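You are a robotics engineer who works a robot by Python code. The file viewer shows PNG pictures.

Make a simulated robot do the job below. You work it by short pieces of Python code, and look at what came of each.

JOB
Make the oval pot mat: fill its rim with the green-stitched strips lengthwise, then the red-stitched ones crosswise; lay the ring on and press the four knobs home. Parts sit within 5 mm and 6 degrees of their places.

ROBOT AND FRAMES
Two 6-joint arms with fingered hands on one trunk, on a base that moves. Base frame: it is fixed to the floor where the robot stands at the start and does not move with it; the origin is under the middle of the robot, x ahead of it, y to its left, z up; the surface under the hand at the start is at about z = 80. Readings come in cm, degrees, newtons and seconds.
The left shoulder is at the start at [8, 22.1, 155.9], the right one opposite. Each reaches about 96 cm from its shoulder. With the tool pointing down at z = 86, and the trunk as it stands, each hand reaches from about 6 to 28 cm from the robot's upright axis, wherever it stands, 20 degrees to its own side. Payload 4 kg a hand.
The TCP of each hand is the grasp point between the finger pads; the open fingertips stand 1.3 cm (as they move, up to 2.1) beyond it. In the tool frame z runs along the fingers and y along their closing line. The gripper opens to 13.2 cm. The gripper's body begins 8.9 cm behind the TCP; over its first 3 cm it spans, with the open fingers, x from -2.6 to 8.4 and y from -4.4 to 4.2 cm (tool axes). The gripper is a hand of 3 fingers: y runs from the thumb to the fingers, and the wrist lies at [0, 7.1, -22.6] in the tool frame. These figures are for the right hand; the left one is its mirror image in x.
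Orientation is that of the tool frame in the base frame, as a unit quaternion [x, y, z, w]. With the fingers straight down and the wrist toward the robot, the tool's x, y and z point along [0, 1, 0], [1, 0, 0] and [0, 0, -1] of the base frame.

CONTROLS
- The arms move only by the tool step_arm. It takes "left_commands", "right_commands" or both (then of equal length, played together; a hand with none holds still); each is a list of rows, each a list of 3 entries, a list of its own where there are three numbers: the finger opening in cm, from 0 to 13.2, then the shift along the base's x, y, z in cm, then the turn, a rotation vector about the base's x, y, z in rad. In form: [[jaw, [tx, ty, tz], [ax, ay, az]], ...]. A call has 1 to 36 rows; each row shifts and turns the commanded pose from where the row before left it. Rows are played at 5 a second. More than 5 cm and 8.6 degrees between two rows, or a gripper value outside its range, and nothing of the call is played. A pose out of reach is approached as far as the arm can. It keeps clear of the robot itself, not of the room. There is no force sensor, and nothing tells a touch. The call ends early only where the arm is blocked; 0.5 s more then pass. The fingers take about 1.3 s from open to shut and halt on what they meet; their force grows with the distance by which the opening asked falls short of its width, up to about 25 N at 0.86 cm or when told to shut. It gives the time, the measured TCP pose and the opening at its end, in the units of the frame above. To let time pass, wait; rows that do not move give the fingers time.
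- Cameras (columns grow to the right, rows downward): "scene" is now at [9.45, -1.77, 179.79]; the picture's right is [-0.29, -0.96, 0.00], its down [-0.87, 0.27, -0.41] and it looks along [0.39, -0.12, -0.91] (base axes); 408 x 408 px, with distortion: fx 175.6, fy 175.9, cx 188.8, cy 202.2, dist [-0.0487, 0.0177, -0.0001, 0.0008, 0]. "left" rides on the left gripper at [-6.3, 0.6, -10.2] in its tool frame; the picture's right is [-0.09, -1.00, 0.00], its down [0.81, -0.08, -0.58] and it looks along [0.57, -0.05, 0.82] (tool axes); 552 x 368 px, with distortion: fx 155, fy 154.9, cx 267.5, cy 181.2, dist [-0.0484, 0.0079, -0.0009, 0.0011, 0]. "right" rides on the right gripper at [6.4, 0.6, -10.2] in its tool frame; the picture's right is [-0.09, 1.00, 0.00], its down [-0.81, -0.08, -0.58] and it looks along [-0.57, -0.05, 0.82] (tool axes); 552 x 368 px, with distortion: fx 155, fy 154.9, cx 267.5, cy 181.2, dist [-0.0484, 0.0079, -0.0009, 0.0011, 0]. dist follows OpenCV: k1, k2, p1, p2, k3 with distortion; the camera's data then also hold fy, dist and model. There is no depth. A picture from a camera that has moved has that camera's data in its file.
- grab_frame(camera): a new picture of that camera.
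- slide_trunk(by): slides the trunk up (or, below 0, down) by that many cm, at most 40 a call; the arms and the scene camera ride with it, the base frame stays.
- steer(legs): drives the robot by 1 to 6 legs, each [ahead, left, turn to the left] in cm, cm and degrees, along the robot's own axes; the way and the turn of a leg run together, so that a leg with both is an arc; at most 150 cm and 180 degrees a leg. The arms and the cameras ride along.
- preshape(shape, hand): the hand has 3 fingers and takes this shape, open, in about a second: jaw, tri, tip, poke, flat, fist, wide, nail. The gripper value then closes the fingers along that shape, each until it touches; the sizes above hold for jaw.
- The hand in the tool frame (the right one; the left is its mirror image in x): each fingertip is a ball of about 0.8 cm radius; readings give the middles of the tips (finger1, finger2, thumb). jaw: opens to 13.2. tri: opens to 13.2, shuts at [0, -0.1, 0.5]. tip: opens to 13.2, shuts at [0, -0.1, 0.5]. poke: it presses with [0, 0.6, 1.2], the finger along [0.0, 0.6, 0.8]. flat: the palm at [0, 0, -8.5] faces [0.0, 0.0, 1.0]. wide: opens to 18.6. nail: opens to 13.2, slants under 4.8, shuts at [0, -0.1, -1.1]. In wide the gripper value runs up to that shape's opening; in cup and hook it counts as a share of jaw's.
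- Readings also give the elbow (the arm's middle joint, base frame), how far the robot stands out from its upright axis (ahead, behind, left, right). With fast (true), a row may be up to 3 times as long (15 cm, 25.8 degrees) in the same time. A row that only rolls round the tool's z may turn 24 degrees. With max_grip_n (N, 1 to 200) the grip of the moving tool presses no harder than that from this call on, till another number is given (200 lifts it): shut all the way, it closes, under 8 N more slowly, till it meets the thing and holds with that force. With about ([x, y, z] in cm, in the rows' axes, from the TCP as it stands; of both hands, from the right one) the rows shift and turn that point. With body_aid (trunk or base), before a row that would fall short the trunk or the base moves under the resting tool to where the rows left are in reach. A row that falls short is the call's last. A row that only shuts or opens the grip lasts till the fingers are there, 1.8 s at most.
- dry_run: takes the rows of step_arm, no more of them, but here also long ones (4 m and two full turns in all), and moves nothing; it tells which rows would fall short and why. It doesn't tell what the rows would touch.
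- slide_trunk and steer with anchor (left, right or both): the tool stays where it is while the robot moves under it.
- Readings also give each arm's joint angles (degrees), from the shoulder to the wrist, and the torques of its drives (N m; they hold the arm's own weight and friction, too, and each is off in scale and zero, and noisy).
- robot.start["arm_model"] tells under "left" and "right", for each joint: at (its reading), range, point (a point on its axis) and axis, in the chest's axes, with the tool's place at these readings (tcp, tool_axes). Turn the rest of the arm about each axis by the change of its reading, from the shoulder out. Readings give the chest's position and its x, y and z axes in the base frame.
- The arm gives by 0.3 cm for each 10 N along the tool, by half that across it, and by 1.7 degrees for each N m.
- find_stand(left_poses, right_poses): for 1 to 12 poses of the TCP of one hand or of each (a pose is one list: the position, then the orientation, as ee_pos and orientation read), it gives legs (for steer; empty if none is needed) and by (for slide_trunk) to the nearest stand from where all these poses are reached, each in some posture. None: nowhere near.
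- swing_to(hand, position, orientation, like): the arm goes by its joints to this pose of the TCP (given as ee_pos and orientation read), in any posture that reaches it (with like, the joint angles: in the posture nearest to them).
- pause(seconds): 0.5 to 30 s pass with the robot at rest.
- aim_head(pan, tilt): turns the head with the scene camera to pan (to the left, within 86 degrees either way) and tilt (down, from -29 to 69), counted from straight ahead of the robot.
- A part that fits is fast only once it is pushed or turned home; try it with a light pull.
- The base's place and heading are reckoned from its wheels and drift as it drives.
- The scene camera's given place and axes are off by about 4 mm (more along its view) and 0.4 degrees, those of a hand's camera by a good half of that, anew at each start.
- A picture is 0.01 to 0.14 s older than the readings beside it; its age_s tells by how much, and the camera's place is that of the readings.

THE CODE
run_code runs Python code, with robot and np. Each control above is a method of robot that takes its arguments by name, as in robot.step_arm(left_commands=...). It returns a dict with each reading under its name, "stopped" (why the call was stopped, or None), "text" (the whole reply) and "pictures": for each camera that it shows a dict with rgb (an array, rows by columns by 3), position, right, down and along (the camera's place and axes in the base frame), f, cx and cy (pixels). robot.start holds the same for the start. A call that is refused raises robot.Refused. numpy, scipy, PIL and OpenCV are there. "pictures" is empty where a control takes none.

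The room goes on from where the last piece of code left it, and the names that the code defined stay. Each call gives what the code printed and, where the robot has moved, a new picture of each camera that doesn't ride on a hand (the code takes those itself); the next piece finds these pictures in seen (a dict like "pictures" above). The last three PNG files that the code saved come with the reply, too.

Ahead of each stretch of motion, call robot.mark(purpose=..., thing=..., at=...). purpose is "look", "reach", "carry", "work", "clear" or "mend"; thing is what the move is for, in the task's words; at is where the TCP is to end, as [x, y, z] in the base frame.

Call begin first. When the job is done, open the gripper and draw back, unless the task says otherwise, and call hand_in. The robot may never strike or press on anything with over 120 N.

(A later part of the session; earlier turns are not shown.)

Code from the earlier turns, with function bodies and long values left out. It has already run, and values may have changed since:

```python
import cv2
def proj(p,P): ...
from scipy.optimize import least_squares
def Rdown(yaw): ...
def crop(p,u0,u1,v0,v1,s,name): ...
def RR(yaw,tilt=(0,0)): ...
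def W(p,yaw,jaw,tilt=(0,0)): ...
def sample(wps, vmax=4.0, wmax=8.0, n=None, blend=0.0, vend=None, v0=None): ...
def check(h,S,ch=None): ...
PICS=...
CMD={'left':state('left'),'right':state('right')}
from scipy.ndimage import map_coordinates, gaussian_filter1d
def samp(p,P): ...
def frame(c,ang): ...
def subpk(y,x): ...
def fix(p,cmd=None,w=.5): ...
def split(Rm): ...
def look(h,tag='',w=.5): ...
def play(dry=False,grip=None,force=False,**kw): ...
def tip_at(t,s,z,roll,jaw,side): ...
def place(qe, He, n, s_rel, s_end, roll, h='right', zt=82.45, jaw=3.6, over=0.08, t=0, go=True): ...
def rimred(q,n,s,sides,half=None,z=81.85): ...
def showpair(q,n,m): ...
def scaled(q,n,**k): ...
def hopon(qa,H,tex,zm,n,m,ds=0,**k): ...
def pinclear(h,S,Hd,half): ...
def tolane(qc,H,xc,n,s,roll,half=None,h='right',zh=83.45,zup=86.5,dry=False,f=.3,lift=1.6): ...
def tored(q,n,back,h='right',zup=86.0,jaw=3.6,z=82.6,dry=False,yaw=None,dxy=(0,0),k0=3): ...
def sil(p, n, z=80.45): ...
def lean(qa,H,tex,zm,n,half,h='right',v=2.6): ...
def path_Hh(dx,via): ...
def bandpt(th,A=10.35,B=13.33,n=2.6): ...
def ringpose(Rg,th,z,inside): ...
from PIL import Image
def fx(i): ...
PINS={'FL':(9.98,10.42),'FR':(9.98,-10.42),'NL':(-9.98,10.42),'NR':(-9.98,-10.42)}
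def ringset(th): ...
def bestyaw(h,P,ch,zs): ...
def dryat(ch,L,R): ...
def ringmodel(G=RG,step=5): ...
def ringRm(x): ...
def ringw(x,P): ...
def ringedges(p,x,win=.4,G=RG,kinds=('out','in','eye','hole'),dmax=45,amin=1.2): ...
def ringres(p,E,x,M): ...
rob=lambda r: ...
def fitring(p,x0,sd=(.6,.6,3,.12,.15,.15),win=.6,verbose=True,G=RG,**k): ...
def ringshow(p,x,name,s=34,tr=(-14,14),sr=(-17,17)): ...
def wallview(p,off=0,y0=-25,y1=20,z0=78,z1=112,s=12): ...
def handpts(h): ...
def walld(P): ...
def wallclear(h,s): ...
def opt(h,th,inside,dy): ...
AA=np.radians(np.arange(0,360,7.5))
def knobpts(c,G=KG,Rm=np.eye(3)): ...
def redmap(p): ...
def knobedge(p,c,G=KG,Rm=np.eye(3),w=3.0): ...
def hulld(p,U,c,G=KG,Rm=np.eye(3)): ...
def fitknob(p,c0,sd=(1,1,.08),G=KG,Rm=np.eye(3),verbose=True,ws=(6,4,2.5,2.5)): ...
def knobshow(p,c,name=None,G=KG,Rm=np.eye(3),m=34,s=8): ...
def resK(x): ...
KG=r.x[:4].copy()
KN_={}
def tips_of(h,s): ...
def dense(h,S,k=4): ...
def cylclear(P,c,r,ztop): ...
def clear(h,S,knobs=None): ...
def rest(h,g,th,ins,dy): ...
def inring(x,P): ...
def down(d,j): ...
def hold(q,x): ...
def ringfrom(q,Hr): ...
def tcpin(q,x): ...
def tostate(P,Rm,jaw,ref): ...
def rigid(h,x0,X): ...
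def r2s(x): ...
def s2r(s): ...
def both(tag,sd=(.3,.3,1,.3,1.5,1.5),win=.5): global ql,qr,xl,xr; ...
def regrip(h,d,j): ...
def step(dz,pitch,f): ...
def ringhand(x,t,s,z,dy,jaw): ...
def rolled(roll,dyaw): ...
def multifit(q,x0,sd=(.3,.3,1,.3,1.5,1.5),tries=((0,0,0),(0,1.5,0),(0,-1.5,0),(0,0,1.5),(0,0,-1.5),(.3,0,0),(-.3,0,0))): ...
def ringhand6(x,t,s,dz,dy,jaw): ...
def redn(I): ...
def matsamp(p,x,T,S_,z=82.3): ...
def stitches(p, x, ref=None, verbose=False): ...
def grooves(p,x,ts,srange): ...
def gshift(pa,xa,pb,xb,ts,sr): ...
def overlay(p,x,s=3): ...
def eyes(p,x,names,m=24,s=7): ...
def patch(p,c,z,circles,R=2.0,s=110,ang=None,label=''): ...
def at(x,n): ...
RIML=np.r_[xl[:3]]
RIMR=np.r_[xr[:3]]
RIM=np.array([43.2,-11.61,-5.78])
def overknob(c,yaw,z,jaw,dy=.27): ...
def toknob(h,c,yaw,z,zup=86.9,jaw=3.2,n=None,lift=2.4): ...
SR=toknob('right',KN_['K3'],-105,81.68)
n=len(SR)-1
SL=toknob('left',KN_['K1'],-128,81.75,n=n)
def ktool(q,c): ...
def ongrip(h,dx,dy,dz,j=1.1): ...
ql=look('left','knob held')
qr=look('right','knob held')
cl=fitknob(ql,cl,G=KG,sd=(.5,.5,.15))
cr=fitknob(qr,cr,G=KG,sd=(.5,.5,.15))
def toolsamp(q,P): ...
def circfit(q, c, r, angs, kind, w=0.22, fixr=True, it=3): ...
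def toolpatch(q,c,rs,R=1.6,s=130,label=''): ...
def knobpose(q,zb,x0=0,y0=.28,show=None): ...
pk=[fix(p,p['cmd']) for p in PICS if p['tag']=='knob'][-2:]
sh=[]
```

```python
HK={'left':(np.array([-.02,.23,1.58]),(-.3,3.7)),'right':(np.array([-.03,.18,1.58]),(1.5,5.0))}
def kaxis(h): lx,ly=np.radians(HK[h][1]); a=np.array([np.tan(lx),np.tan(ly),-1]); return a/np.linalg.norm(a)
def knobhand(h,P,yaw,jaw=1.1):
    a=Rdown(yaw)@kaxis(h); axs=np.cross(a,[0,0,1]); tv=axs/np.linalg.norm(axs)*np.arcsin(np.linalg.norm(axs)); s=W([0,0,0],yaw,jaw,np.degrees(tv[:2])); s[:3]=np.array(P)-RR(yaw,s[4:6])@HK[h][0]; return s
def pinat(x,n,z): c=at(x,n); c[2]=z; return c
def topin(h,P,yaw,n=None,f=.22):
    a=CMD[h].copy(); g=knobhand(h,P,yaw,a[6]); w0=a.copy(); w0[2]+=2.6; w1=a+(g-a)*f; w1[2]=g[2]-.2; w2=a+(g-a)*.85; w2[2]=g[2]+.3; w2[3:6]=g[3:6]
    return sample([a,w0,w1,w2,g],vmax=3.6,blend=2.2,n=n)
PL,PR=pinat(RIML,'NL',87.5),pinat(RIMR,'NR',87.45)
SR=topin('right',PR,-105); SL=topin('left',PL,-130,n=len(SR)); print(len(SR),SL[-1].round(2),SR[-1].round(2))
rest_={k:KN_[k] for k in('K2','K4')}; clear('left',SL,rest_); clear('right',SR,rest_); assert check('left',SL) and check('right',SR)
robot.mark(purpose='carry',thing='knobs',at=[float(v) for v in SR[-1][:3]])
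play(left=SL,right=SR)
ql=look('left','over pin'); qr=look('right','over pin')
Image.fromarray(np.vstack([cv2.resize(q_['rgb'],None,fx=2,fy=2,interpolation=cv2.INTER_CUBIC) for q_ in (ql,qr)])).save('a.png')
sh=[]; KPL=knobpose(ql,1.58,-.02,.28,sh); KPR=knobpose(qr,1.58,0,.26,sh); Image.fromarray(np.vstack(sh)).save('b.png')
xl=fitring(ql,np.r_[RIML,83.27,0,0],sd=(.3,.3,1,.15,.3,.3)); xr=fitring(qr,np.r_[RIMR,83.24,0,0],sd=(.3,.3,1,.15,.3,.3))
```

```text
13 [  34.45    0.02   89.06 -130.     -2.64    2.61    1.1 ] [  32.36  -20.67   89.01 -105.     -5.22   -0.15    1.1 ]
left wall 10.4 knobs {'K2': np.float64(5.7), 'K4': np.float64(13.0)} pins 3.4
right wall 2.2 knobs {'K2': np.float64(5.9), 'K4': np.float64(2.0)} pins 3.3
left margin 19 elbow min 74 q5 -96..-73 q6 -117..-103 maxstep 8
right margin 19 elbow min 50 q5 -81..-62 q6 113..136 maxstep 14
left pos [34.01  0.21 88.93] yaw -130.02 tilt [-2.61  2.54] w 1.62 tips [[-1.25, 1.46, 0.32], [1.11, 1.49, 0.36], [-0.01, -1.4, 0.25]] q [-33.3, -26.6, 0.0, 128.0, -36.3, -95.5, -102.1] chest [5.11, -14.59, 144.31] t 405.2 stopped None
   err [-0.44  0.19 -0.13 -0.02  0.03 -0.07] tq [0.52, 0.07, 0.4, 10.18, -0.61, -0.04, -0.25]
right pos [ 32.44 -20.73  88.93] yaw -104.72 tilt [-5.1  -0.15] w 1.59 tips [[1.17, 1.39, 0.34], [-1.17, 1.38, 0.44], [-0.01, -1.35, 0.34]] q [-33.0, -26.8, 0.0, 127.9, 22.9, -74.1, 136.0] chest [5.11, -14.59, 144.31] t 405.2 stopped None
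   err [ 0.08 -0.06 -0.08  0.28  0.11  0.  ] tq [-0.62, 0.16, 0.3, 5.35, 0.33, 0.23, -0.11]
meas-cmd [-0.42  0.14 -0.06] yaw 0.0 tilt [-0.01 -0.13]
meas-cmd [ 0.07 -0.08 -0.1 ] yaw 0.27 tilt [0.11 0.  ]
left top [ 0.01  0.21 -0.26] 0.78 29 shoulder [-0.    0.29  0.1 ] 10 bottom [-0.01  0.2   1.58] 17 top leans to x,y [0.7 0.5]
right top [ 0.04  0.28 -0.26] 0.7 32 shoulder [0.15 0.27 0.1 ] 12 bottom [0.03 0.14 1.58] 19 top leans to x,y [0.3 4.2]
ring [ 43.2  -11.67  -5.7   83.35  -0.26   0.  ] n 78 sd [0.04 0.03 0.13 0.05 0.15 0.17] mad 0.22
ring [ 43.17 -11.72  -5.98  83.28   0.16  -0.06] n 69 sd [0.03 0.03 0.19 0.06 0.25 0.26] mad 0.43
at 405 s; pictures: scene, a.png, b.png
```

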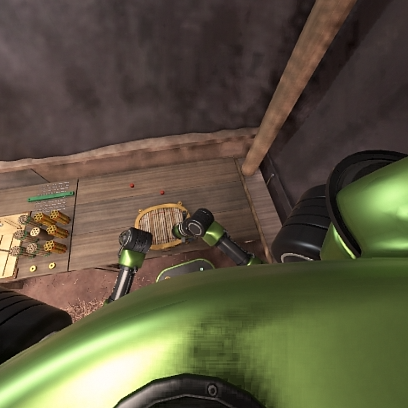

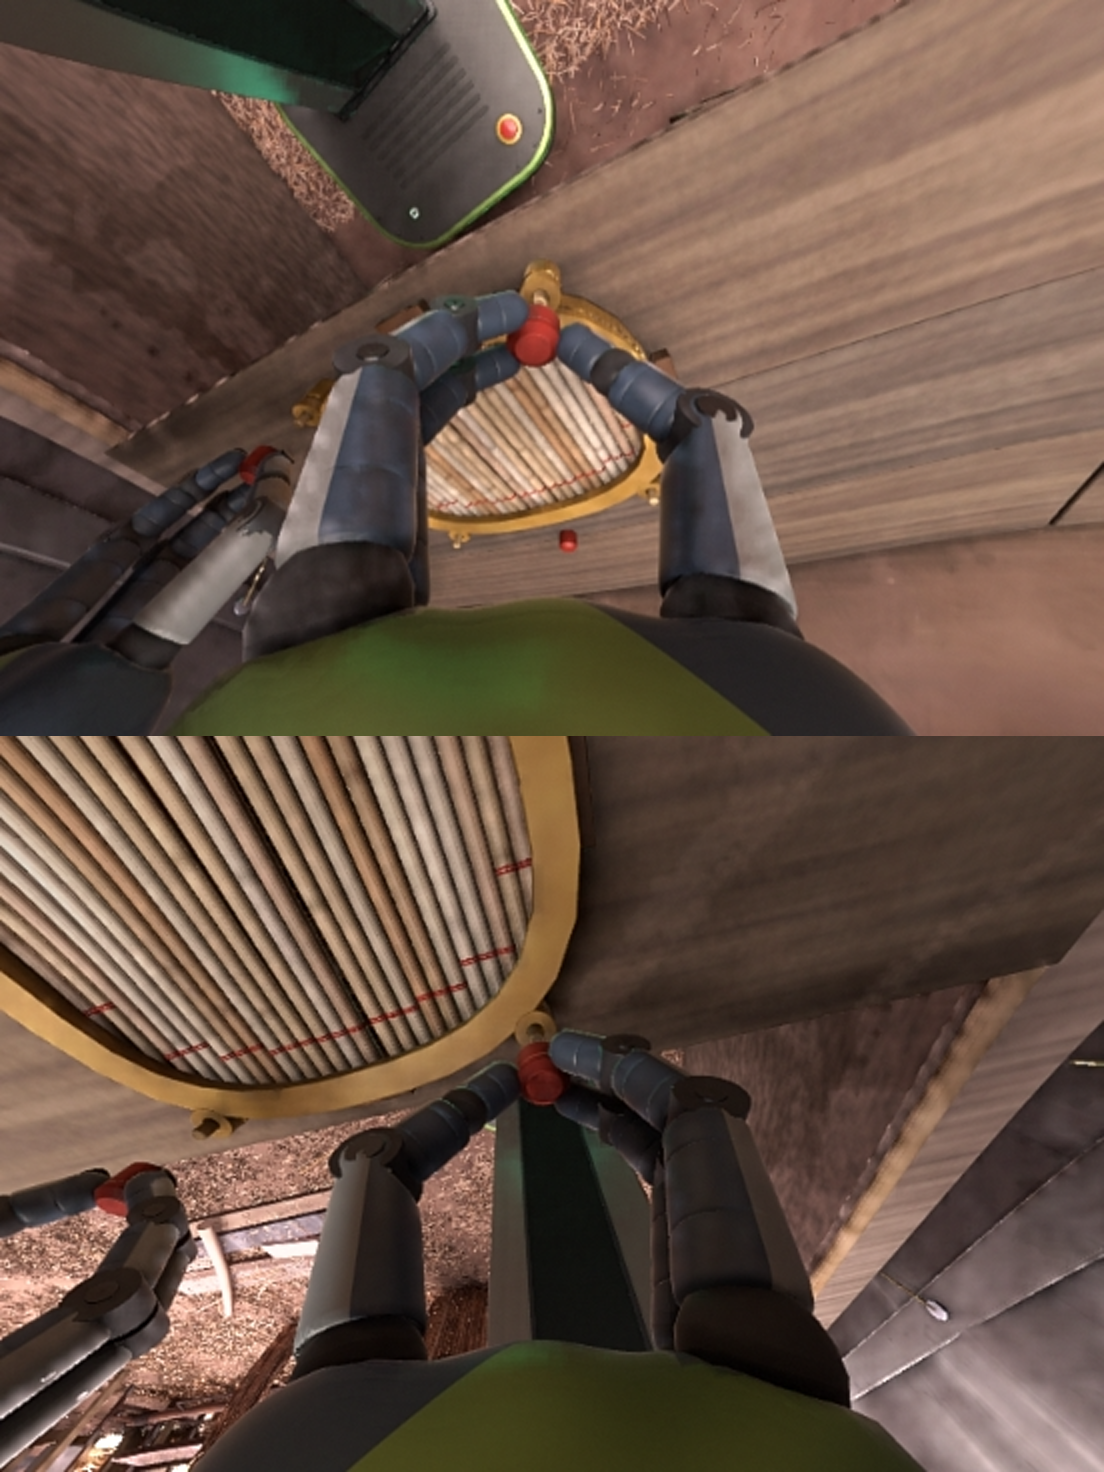

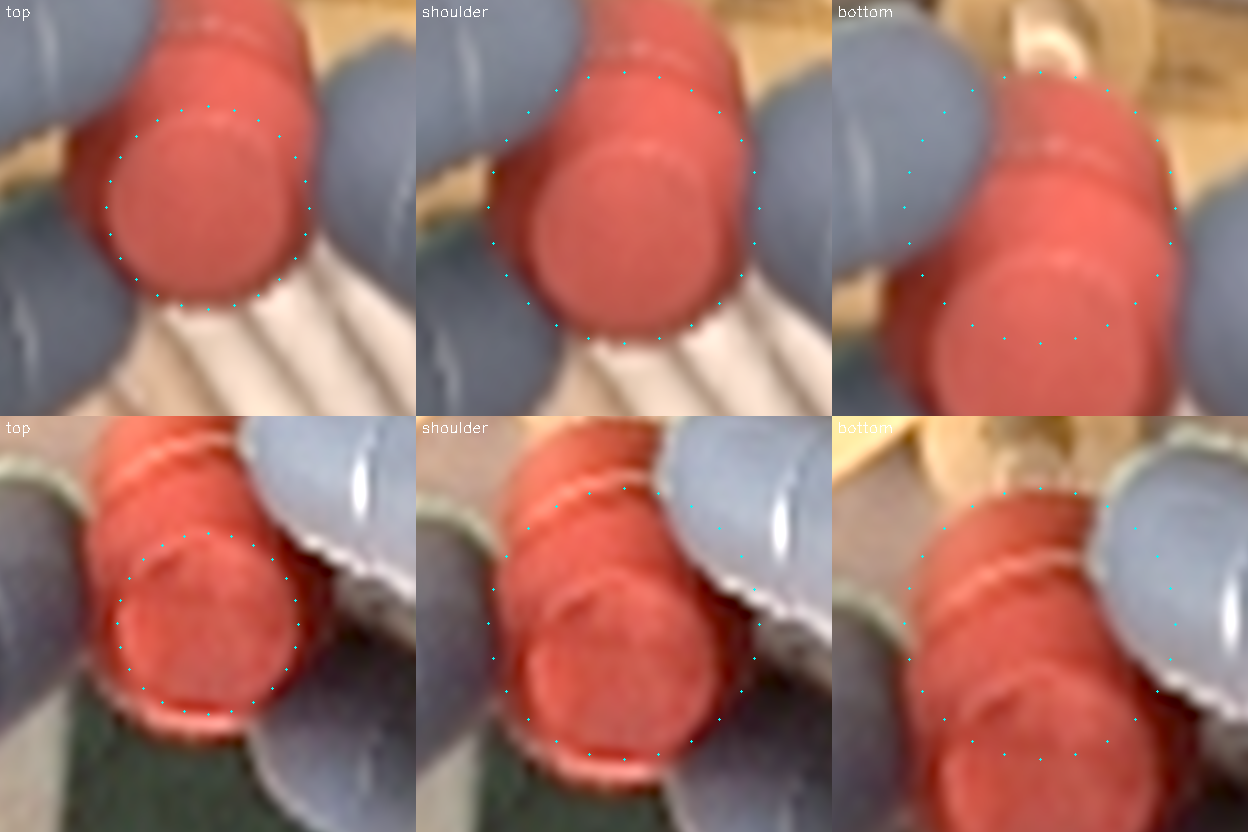

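```python
HK={'left':(np.array([-.01,.20,1.58]),(0,2.7)),'right':(np.array([.01,.15,1.58]),(.5,4.3))}
def kbot(q): return q['tcp'][0]+q['tcp'][1]@HK[q['cam']][0]
def pinview(q,x,n,pl=1.2):
    h=q['cam']; b=kbot(q); e=ringw(x,np.array([*PINS[n],0.])); yaw=split(q['tcp'][1])[0]; ang=yaw+(90 if h=='right' else -90)
    u,v=frame(0,ang); print(h,n,'knob bottom',b.round(2),'eyelet by ring fit',e.round(2),'eyelet - knob: toward camera %.2f left %.2f'%((e-b)@u,(e-b)@v),'gap to tip %.2f'%(b[2]-e[2]-pl),'knob tilt',np.degrees(q['tcp'][1]@kaxis(h))[:2].round(1))
    return np.hstack([patch(q,b,e[2],(1.12,.46),R=1.8,s=160,ang=ang,label=h+' eyelet'),patch(q,b,e[2]+pl,(.31,),R=1.8,s=160,ang=ang,label='tip')]),e,(u,v)
A,eL,FL_=pinview(ql,xl,'NL'); B,eR,FR_=pinview(qr,xr,'NR'); Image.fromarray(np.vstack([A,B])).save('a.png')
# how far the pins stand out, from the side views
pp=[fix(p,p['cmd']) for p in PICS if p['tag']=='ring laid']
for p_,n_,z0 in((pp[0],'FL',83.3),(pp[1],'NR',83.24)):
    x_=fitring(p_,np.r_[RIM,z0,0,0],sd=(.3,.3,1,.3,1.5,1.5),verbose=False); e=ringw(x_,np.array([*PINS[n_],0.])); print(n_,[(d,proj(p_,e+[0,0,d]).round(1).tolist()) for d in(0,1.0,1.2,1.4)])
Image.fromarray(np.hstack([crop(pp[0],222,262,225,265,12,None),crop(pp[1],232,272,230,270,12,None)])).save('b.png')
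```

```text
left NL knob bottom [34.04 -0.13 87.47] eyelet by ring fit [34.3  -0.32 83.3 ] eyelet - knob: toward camera -0.32 left -0.03 gap to tip 2.97 knob tilt [0.7 0.6]
right NR knob bottom [ 32.37 -21.    87.4 ] eyelet by ring fit [ 32.16 -21.04  83.24] eyelet - knob: toward camera -0.19 left -0.09 gap to tip 2.95 knob tilt [-0.8  0.8]
FL [(0, [241.9, 242.4]), (1.0, [240.8, 250.2]), (1.2, [240.5, 251.9]), (1.4, [240.3, 253.5])]
NR [(0, [251.6, 244.7]), (1.0, [250.9, 252.5]), (1.2, [250.7, 254.2]), (1.4, [250.6, 255.8])]
at 405 s; pictures: a.png, b.png
```

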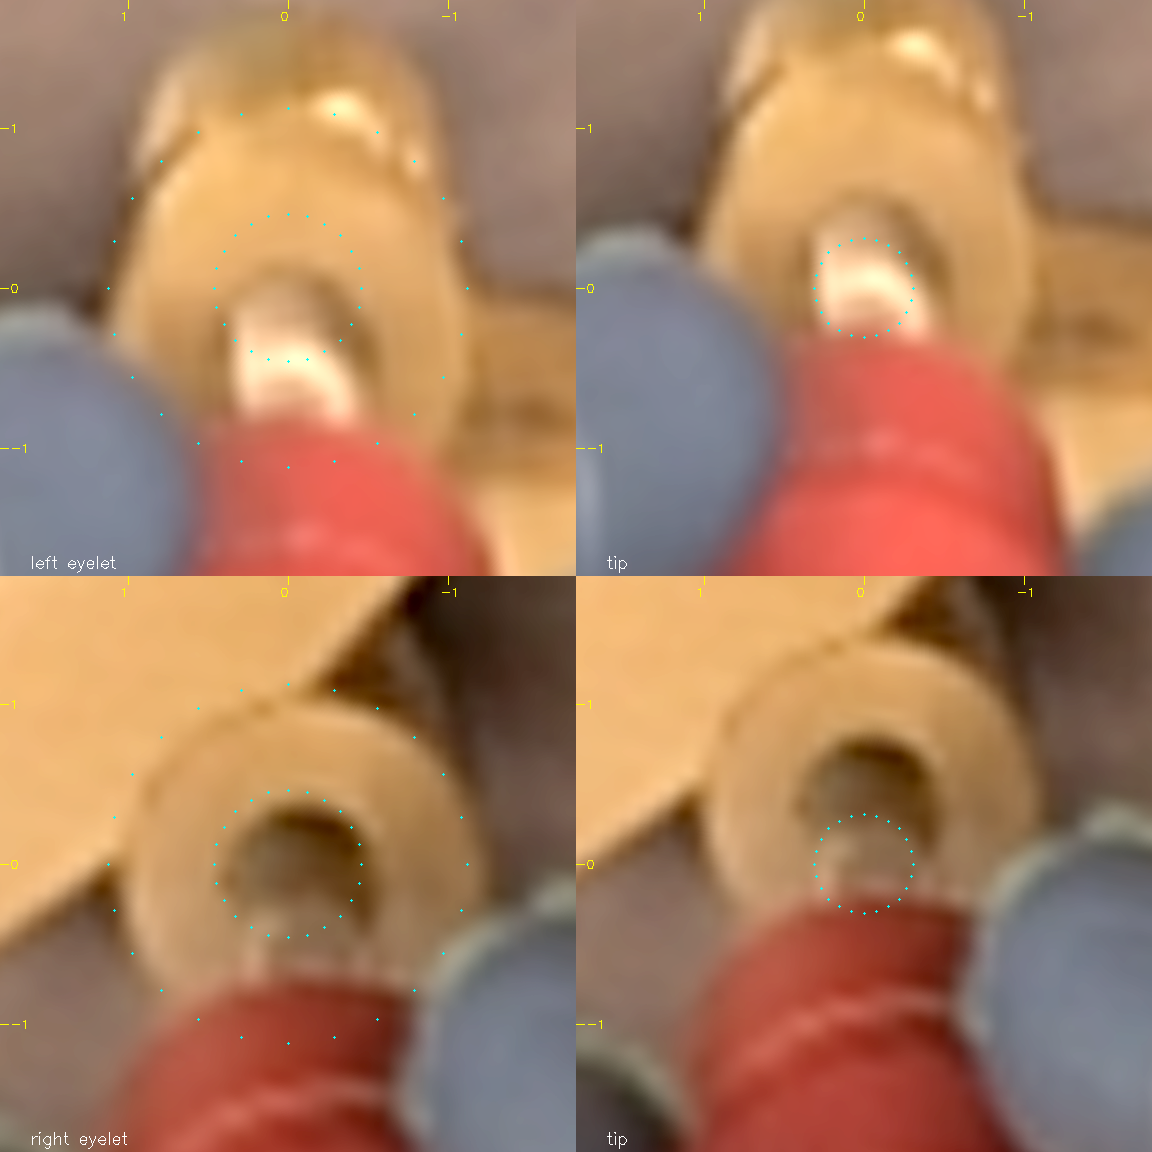

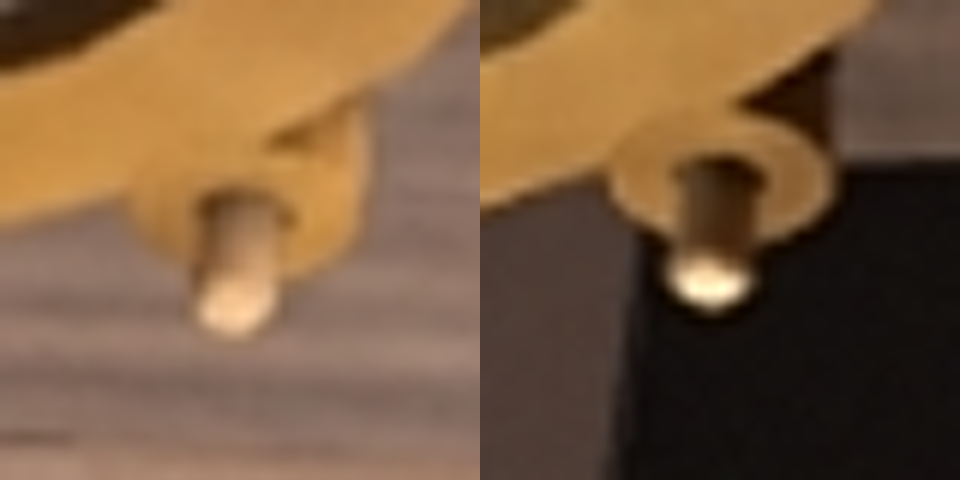

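```python
def toward(q,P):
    h=q['cam']; Pq,Rq=q['tcp']; y,t=split(Rq); g=knobhand(h,P,y,CMD[h][6]); d=CMD[h].copy(); d[:3]+=g[:3]-Pq; d[4:6]+=.7*(g[4:6]-t); d[:3]+=(RR(y,g[4:6])-RR(y,t+.7*(g[4:6]-t)))@HK[h][0]; return d
def lower(h,d,fr=(.3,.68,.92,1),fx=(.6,1,1,1)):
    a=CMD[h].copy(); S=np.array([a+(d-a)*f for f in fx]); S[:,2]=[a[2]+(d[2]-a[2])*f for f in fr]; return S
pinL=kbot(ql)-.34*FL_[0]-.02*FL_[1]; pinR=kbot(qr)-.18*FR_[0]-.06*FR_[1]; offL=(pinL-eL)*[1,1,0]; offR=(pinR-eR)*[1,1,0]; print(offL.round(2),offR.round(2))
pinL[2]=eL[2]+1.4; pinR[2]=eR[2]+1.4
L,R_=lower('left',toward(ql,pinL)),lower('right',toward(qr,pinR))
robot.mark(purpose='carry',thing='knobs',at=[float(v) for v in R_[-1][:3]])
play(left=L,right=R_)
ql=look('left','near pin'); qr=look('right','near pin')
xl=fitring(ql,xl,sd=(.3,.3,1,.15,.3,.3)); xr=fitring(qr,xr,sd=(.3,.3,1,.15,.3,.3))
A,eL,FL_=pinview(ql,xl,'NL',1.1); B,eR,FR_=pinview(qr,xr,'NR',1.1); Image.fromarray(np.vstack([A,B])).save('a.png')
sh=[]; KPL=knobpose(ql,1.58,-.01,.24,sh); KPR=knobpose(qr,1.58,0,.22,sh); Image.fromarray(np.vstack(sh)).save('b.png')
Image.fromarray(np.vstack([cv2.resize(q_['rgb'],None,fx=2,fy=2,interpolation=cv2.INTER_CUBIC) for q_ in (ql,qr)])).save('c.png')
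```

```text
[ 0.01 -0.02  0.  ] [0.02 0.02 0.  ]
left pos [34.6  -0.23 86.32] yaw -130.02 tilt [-2.37  2.2 ] w 1.65 tips [[-1.17, 1.31, 0.33], [1.11, 1.49, 0.36], [-0.01, -1.4, 0.25]] q [-34.1, -26.1, 0.0, 122.9, -36.7, -92.1, -98.7] chest [5.09, -14.6, 144.31] t 407.0 stopped None
   err [-0.11 -0.03  0.03 -0.02 -0.14  0.12] tq [0.44, 0.97, 0.61, 8.95, -0.52, 0.21, -0.16]
right pos [ 32.11 -20.71  86.16] yaw -104.83 tilt [-5.03  0.42] w 1.65 tips [[1.17, 1.39, 0.34], [-1.21, 1.35, 0.32], [-0.01, -1.35, 0.34]] q [-33.0, -27.1, 0.0, 123.7, 23.8, -70.2, 134.3] chest [5.09, -14.6, 144.31] t 407.0 stopped None
   err [-0.07 -0.01 -0.1   0.17 -0.39  0.04] tq [-0.94, 0.34, 0.45, 5.73, 0.28, 0.22, -0.2]
meas-cmd [-0.18 -0.05 -0.01] yaw 0.02 tilt [-0.14  0.02]
meas-cmd [-0.05 -0.03 -0.03] yaw 0.26 tilt [-0.31  0.03]
ring [ 43.2  -11.58  -5.75  83.38  -0.29  -0.01] n 58 sd [0.05 0.04 0.2  0.05 0.17 0.22] mad 0.16
ring [ 43.15 -11.73  -5.78  83.22   0.22  -0.21] n 41 sd [0.04 0.03 0.49 0.07 0.25 0.29] mad 0.39
left NL knob bottom [34.43 -0.43 84.72] eyelet by ring fit [34.32 -0.21 83.32] eyelet - knob: toward camera 0.22 left -0.10 gap to tip 0.30 knob tilt [0.4 0.3]
right NR knob bottom [ 32.12 -21.    84.68] eyelet by ring fit [ 32.17 -21.09  83.15] eyelet - knob: toward camera 0.07 left -0.07 gap to tip 0.44 knob tilt [-0.2  0.7]
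left top [-0.    0.16 -0.26] 0.79 28 shoulder [0.   0.26 0.1 ] 14 bottom [-0.02  0.22  1.58] 17 top leans to x,y [ 0.6 -1.8]
right top [ 0.06  0.26 -0.26] 0.7 32 shoulder [0.16 0.27 0.1 ] 11 bottom [0.01 0.13 1.58] 19 top leans to x,y [1.4 4.1]
at 407 s; pictures: scene, a.png, b.png, c.png
```

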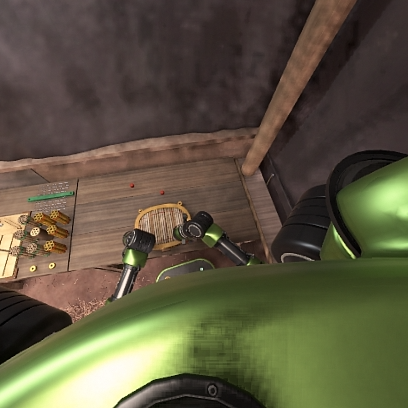

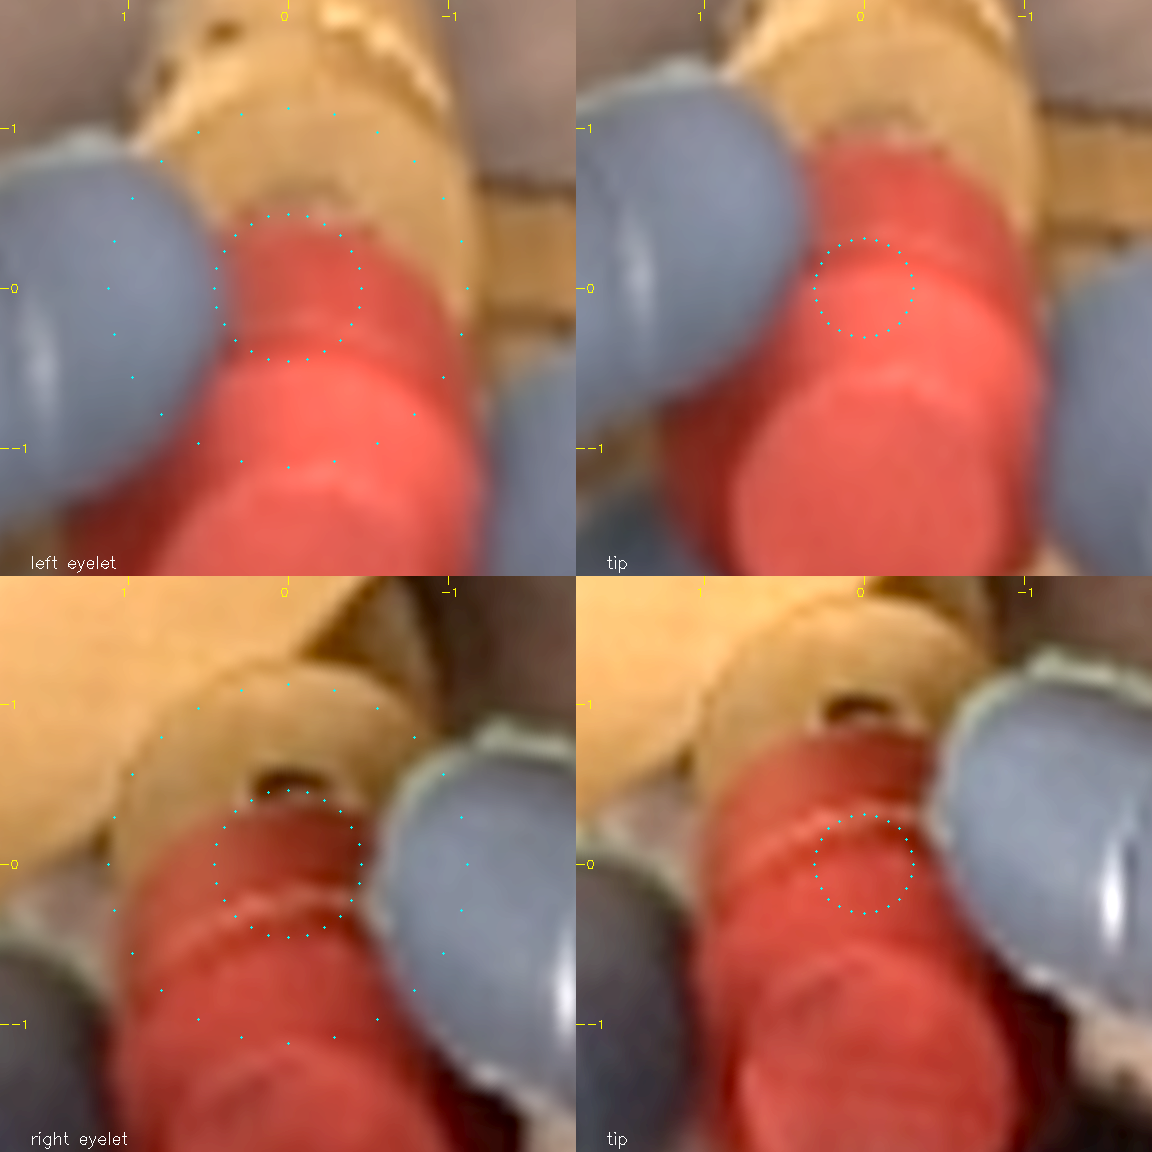

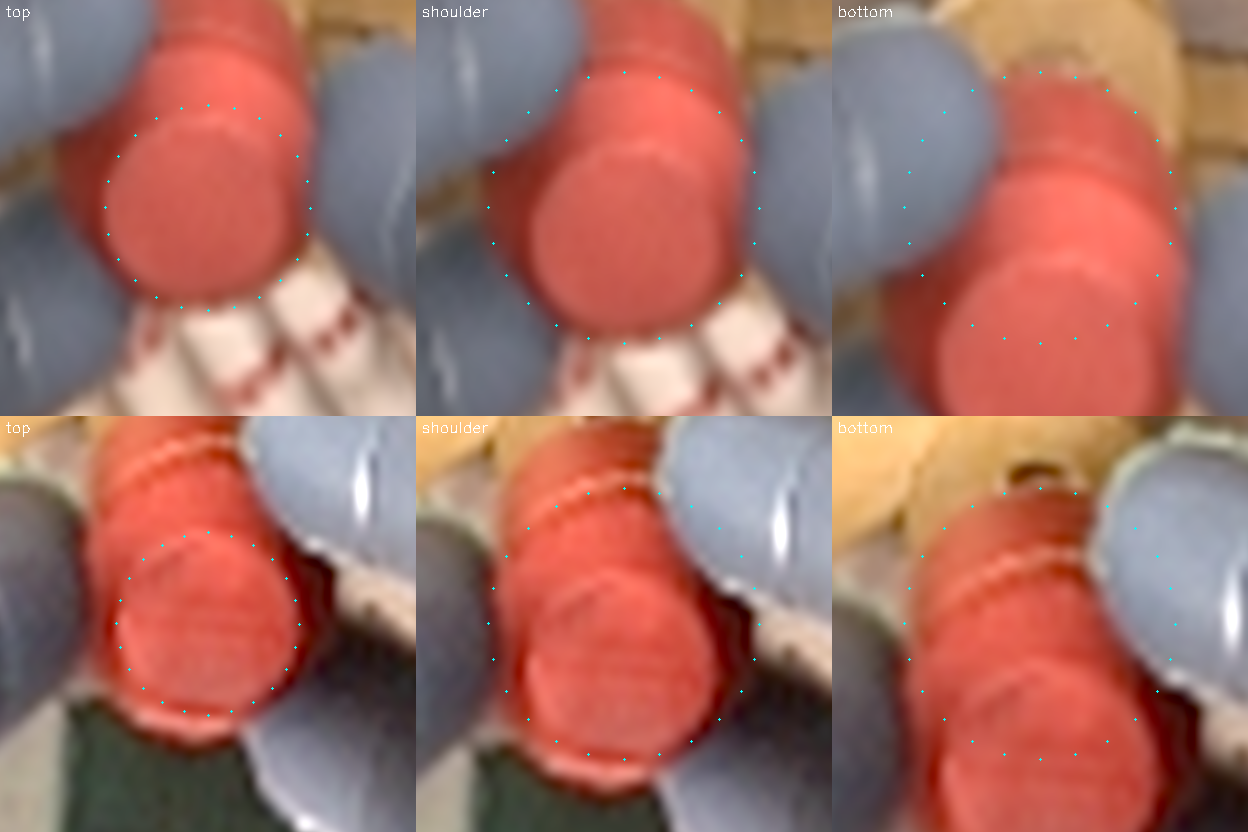

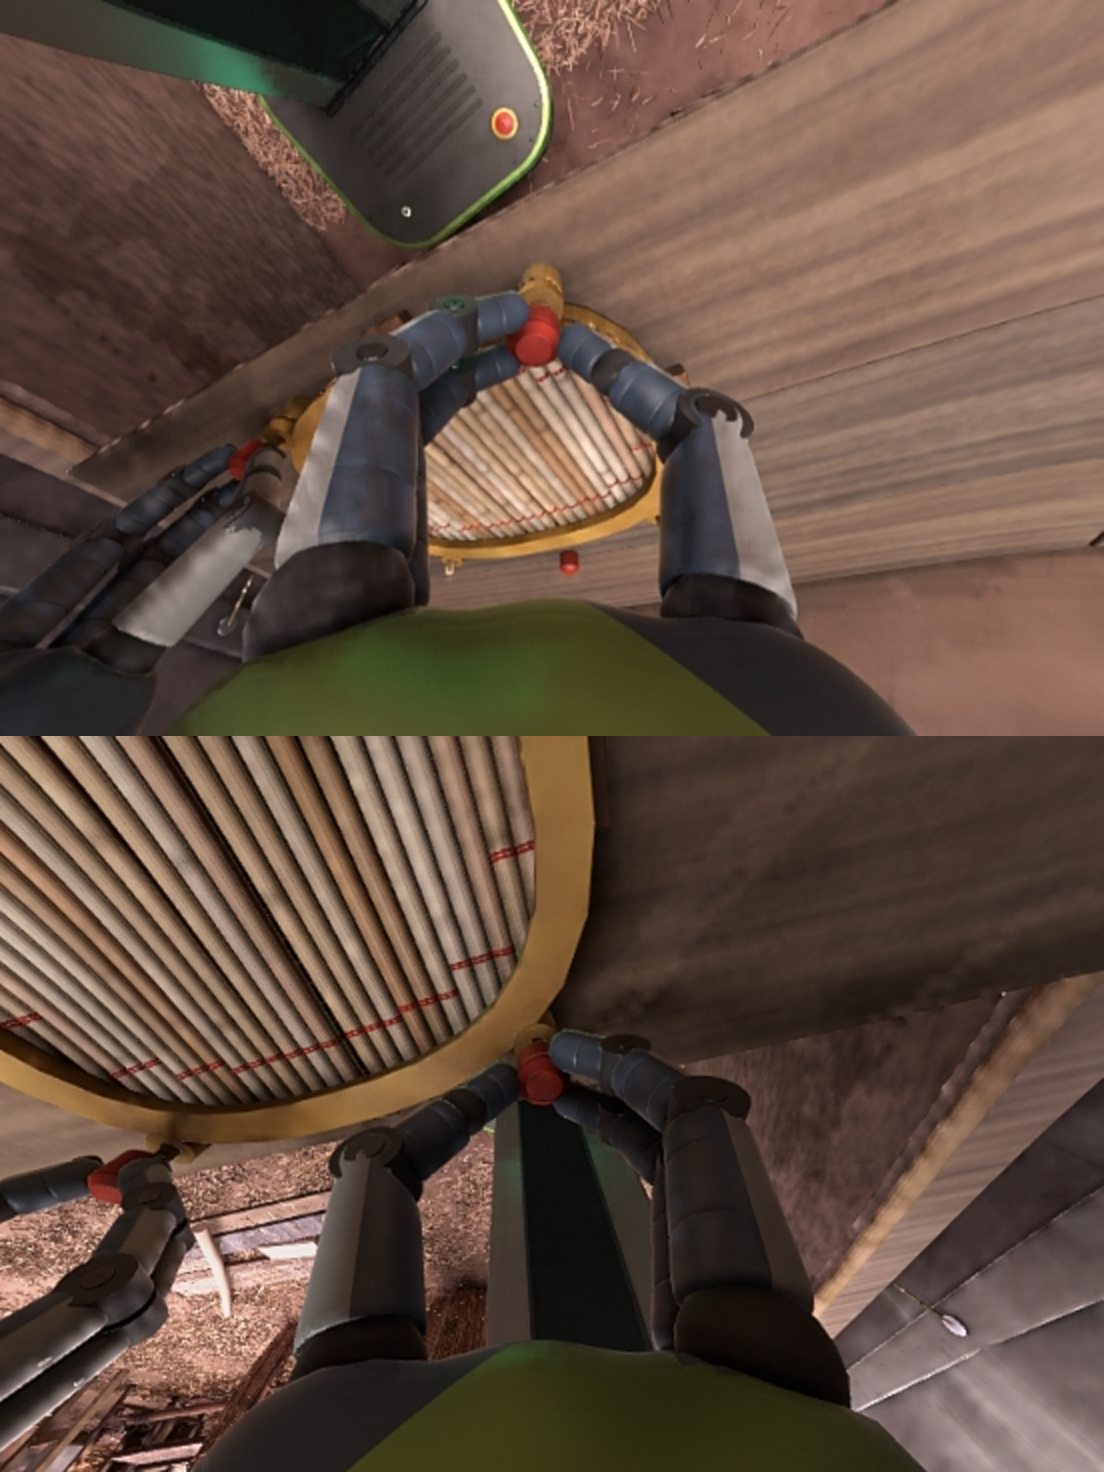

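```python
def nudge(h,F,du,dv,dzs):
    a=CMD[h].copy(); a[:3]+=du*F[0]+dv*F[1]; S=np.array([a]*len(dzs)); S[:,2]+=dzs; return S
zl0,zr0=ql['meas'][2],qr['meas'][2]
play(left=nudge('left',FL_,.18,-.06,[-.08,-.25,-.5,-.75]),right=nudge('right',FR_,.07,-.02,[-.12,-.3,-.58,-.83]))
def pincheck(nl,nr,tag):
    global ql,qr,xl,xr,eL,eR,FL_,FR_
    ql=look('left',tag,w=0); qr=look('right',tag,w=0)
    xl=fitring(ql,xl,sd=(.3,.3,1,.15,.3,.3)); xr=fitring(qr,xr,sd=(.3,.3,1,.15,.3,.3))
    A,eL,FL_=pinview(ql,xl,nl,1.1); B,eR,FR_=pinview(qr,xr,nr,1.1); Image.fromarray(np.vstack([A[:,:576],B[:,:576]])).save('a.png')
    sh=[]
    for q_ in (ql,qr):
        b=HK[q_['cam']][0]; t=b+KG[3]*kaxis(q_['cam']); sh.append(np.hstack([toolpatch(q_,t,[.69],label='top'),toolpatch(q_,b,[KG[0]],label='bottom')]))
    Image.fromarray(np.vstack(sh)).save('b.png')
    Image.fromarray(np.hstack([crop(ql,90,170,190,260,8,None),crop(qr,30,110,180,250,8,None)])).save('c.png')
HK={'left':(np.array([-.02,.18,1.58]),(0,1.9)),'right':(np.array([.01,.13,1.58]),(1,4.1))}
pincheck('NL','NR','on pin')
```

```text
left pos [34.56 -0.06 85.69] yaw -130.02 tilt [-2.41  2.1 ] w 1.68 tips [[-1.17, 1.31, 0.33], [1.2, 1.38, 0.3], [-0.01, -1.4, 0.25]] q [-33.7, -26.2, 0.0, 122.1, -36.7, -91.1, -98.4] chest [5.07, -14.6, 144.32] t 408.2 stopped None
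   err [-0.05 -0.03  0.15 -0.02 -0.18  0.01] tq [0.21, 0.68, 0.72, 7.71, -0.35, 0.37, -0.13]
right pos [ 32.17 -20.8   85.4 ] yaw -104.83 tilt [-4.92  0.41] w 1.64 tips [[1.19, 1.29, 0.35], [-1.21, 1.35, 0.32], [-0.01, -1.35, 0.34]] q [-32.7, -27.1, 0.0, 122.4, 24.1, -69.1, 133.4] chest [5.07, -14.6, 144.32] t 408.2 stopped None
   err [-0.07 -0.06 -0.03  0.17 -0.27  0.03] tq [-1.36, -1.82, 0.38, 4.71, 0.38, -0.04, 0.05]
meas-cmd [-0.09 -0.01  0.17] yaw -0.04 tilt [-0.13 -0.02]
meas-cmd [ 0.   -0.04  0.01] yaw 0.24 tilt [-0.23 -0.06]
ring [ 43.08 -11.51  -6.02  83.31  -0.43  -0.1 ] n 65 sd [0.06 0.04 0.24 0.05 0.16 0.22] mad 0.16
ring [ 43.16 -11.7   -5.54  83.19   0.27  -0.33] n 40 sd [0.04 0.03 0.46 0.07 0.25 0.29] mad 0.31
left NL knob bottom [34.34 -0.24 84.14] eyelet by ring fit [34.24 -0.11 83.21] eyelet - knob: toward camera 0.16 left -0.04 gap to tip -0.16 knob tilt [0.8 0.9]
right NR knob bottom [ 32.22 -21.04  83.87] eyelet by ring fit [ 32.22 -21.11  83.08] eyelet - knob: toward camera 0.02 left -0.06 gap to tip -0.31 knob tilt [0.2 0.7]
at 408 s; pictures: scene, a.png, b.png, c.png
```

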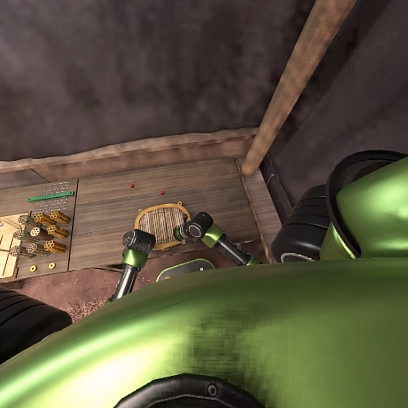

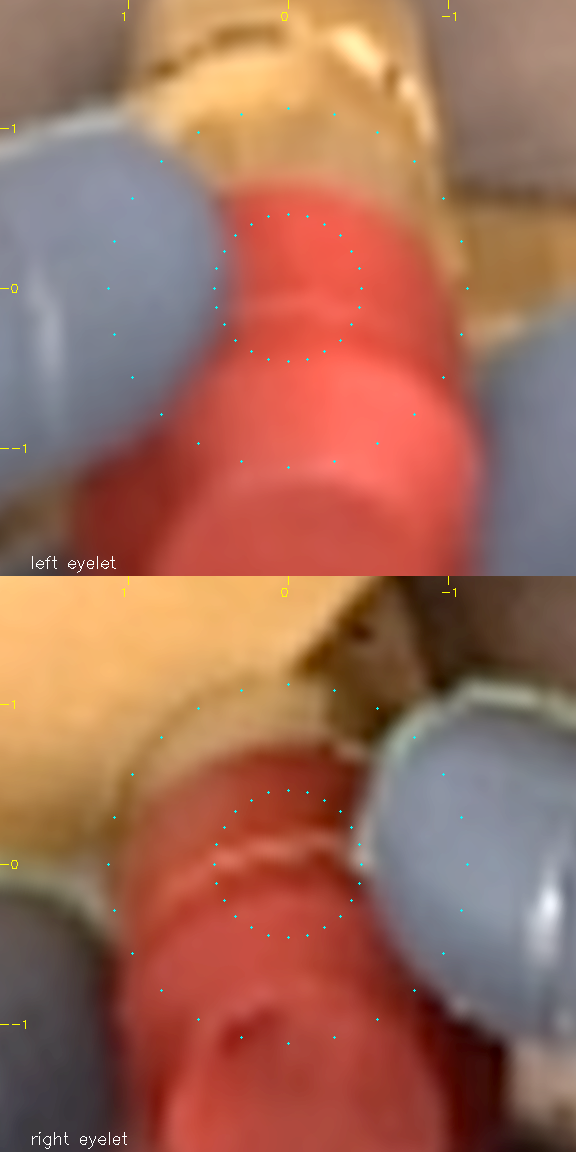

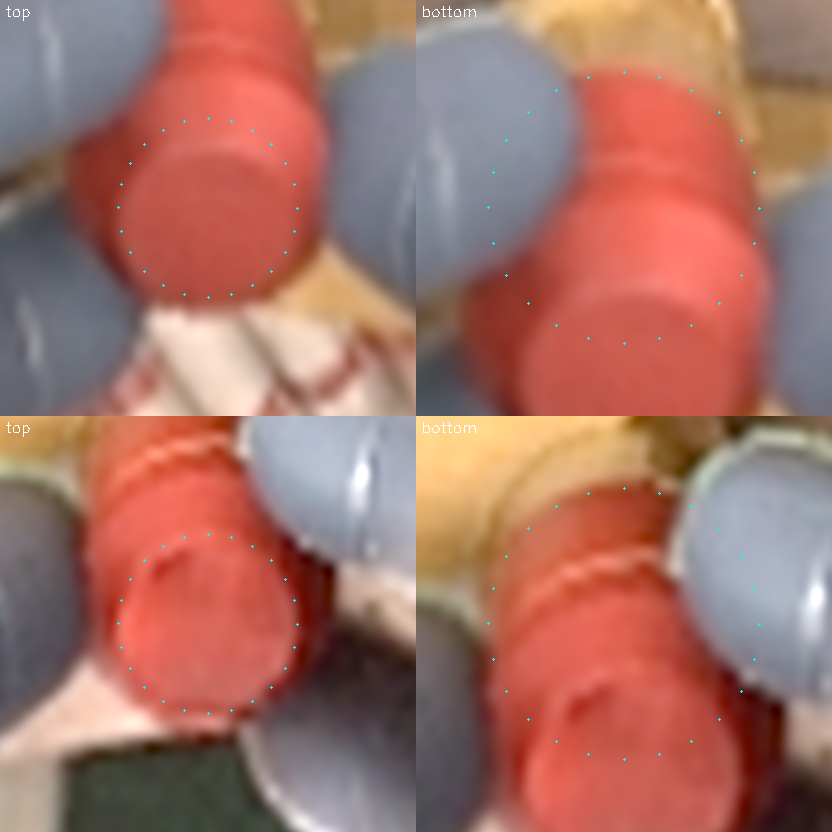

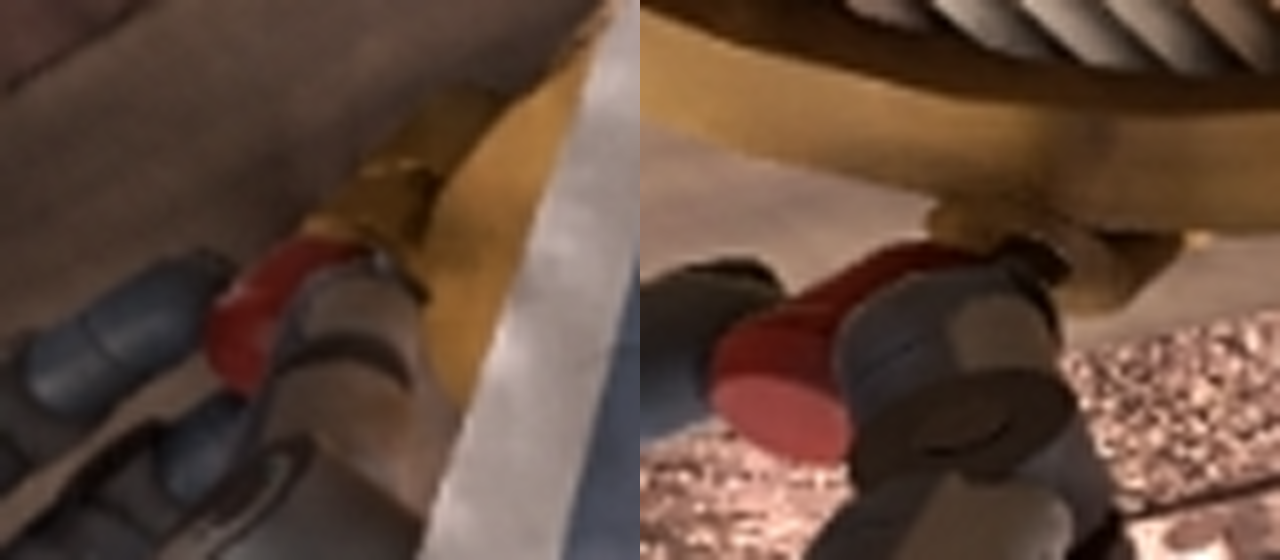

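```python
robot.mark(purpose='work',thing='knobs',at=[float(v) for v in CMD['right'][:3]-[0,0,1]])
play(left=nudge('left',FL_,.18,-.02,[.05,.03,0]),right=nudge('right',FR_,0,-.02,[-.25,-.5,-.75]))
pincheck('NL','NR','on pin2')
```

```text
left pos [34.42  0.11 85.54] yaw -129.88 tilt [-2.37  2.2 ] w 1.56 tips [[-1.19, 1.42, 0.43], [1.26, 1.53, 0.38], [-0.06, -1.54, 0.27]] q [-33.6, -26.4, 0.0, 121.9, -36.6, -90.7, -98.3] chest [5.08, -14.58, 144.31] t 409.5 stopped None
   err [-0.07  0.01 -0.    0.12 -0.14  0.11] tq [0.51, 0.61, 1.0, 9.46, -0.8, 0.09, -0.19]
right pos [ 32.17 -20.71  84.9 ] yaw -104.61 tilt [-4.83  0.16] w 1.64 tips [[1.19, 1.29, 0.35], [-1.21, 1.35, 0.32], [-0.01, -1.35, 0.34]] q [-32.5, -27.0, 0.0, 121.5, 24.4, -68.4, 132.9] chest [5.08, -14.58, 144.31] t 409.5 stopped None
   err [-0.07  0.05  0.22  0.39 -0.19 -0.22] tq [-1.21, -1.35, 0.12, 3.37, 0.08, -0.23, -0.05]
meas-cmd [-0.16 -0.02  0.  ] yaw 0.14 tilt [-0.12 -0.02]
meas-cmd [0.01 0.01 0.21] yaw 0.35 tilt [-0.19 -0.19]
ring [ 43.05 -11.52  -5.99  83.36  -0.38  -0.22] n 69 sd [0.06 0.04 0.35 0.05 0.18 0.2 ] mad 0.16
ring [ 43.07 -11.65  -5.4   83.14   0.26  -0.38] n 38 sd [0.04 0.03 0.48 0.07 0.25 0.29] mad 0.31
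left NL knob bottom [34.14 -0.11 83.98] eyelet by ring fit [34.21 -0.11 83.25] eyelet - knob: toward camera -0.06 left -0.05 gap to tip -0.37 knob tilt [0.9 0.9]
right NR knob bottom [ 32.22 -21.01  83.33] eyelet by ring fit [ 32.15 -21.09  83.03] eyelet - knob: toward camera -0.05 left -0.09 gap to tip -0.80 knob tilt [0.1 0.6]
at 409 s; pictures: scene, a.png, b.png, c.png
```

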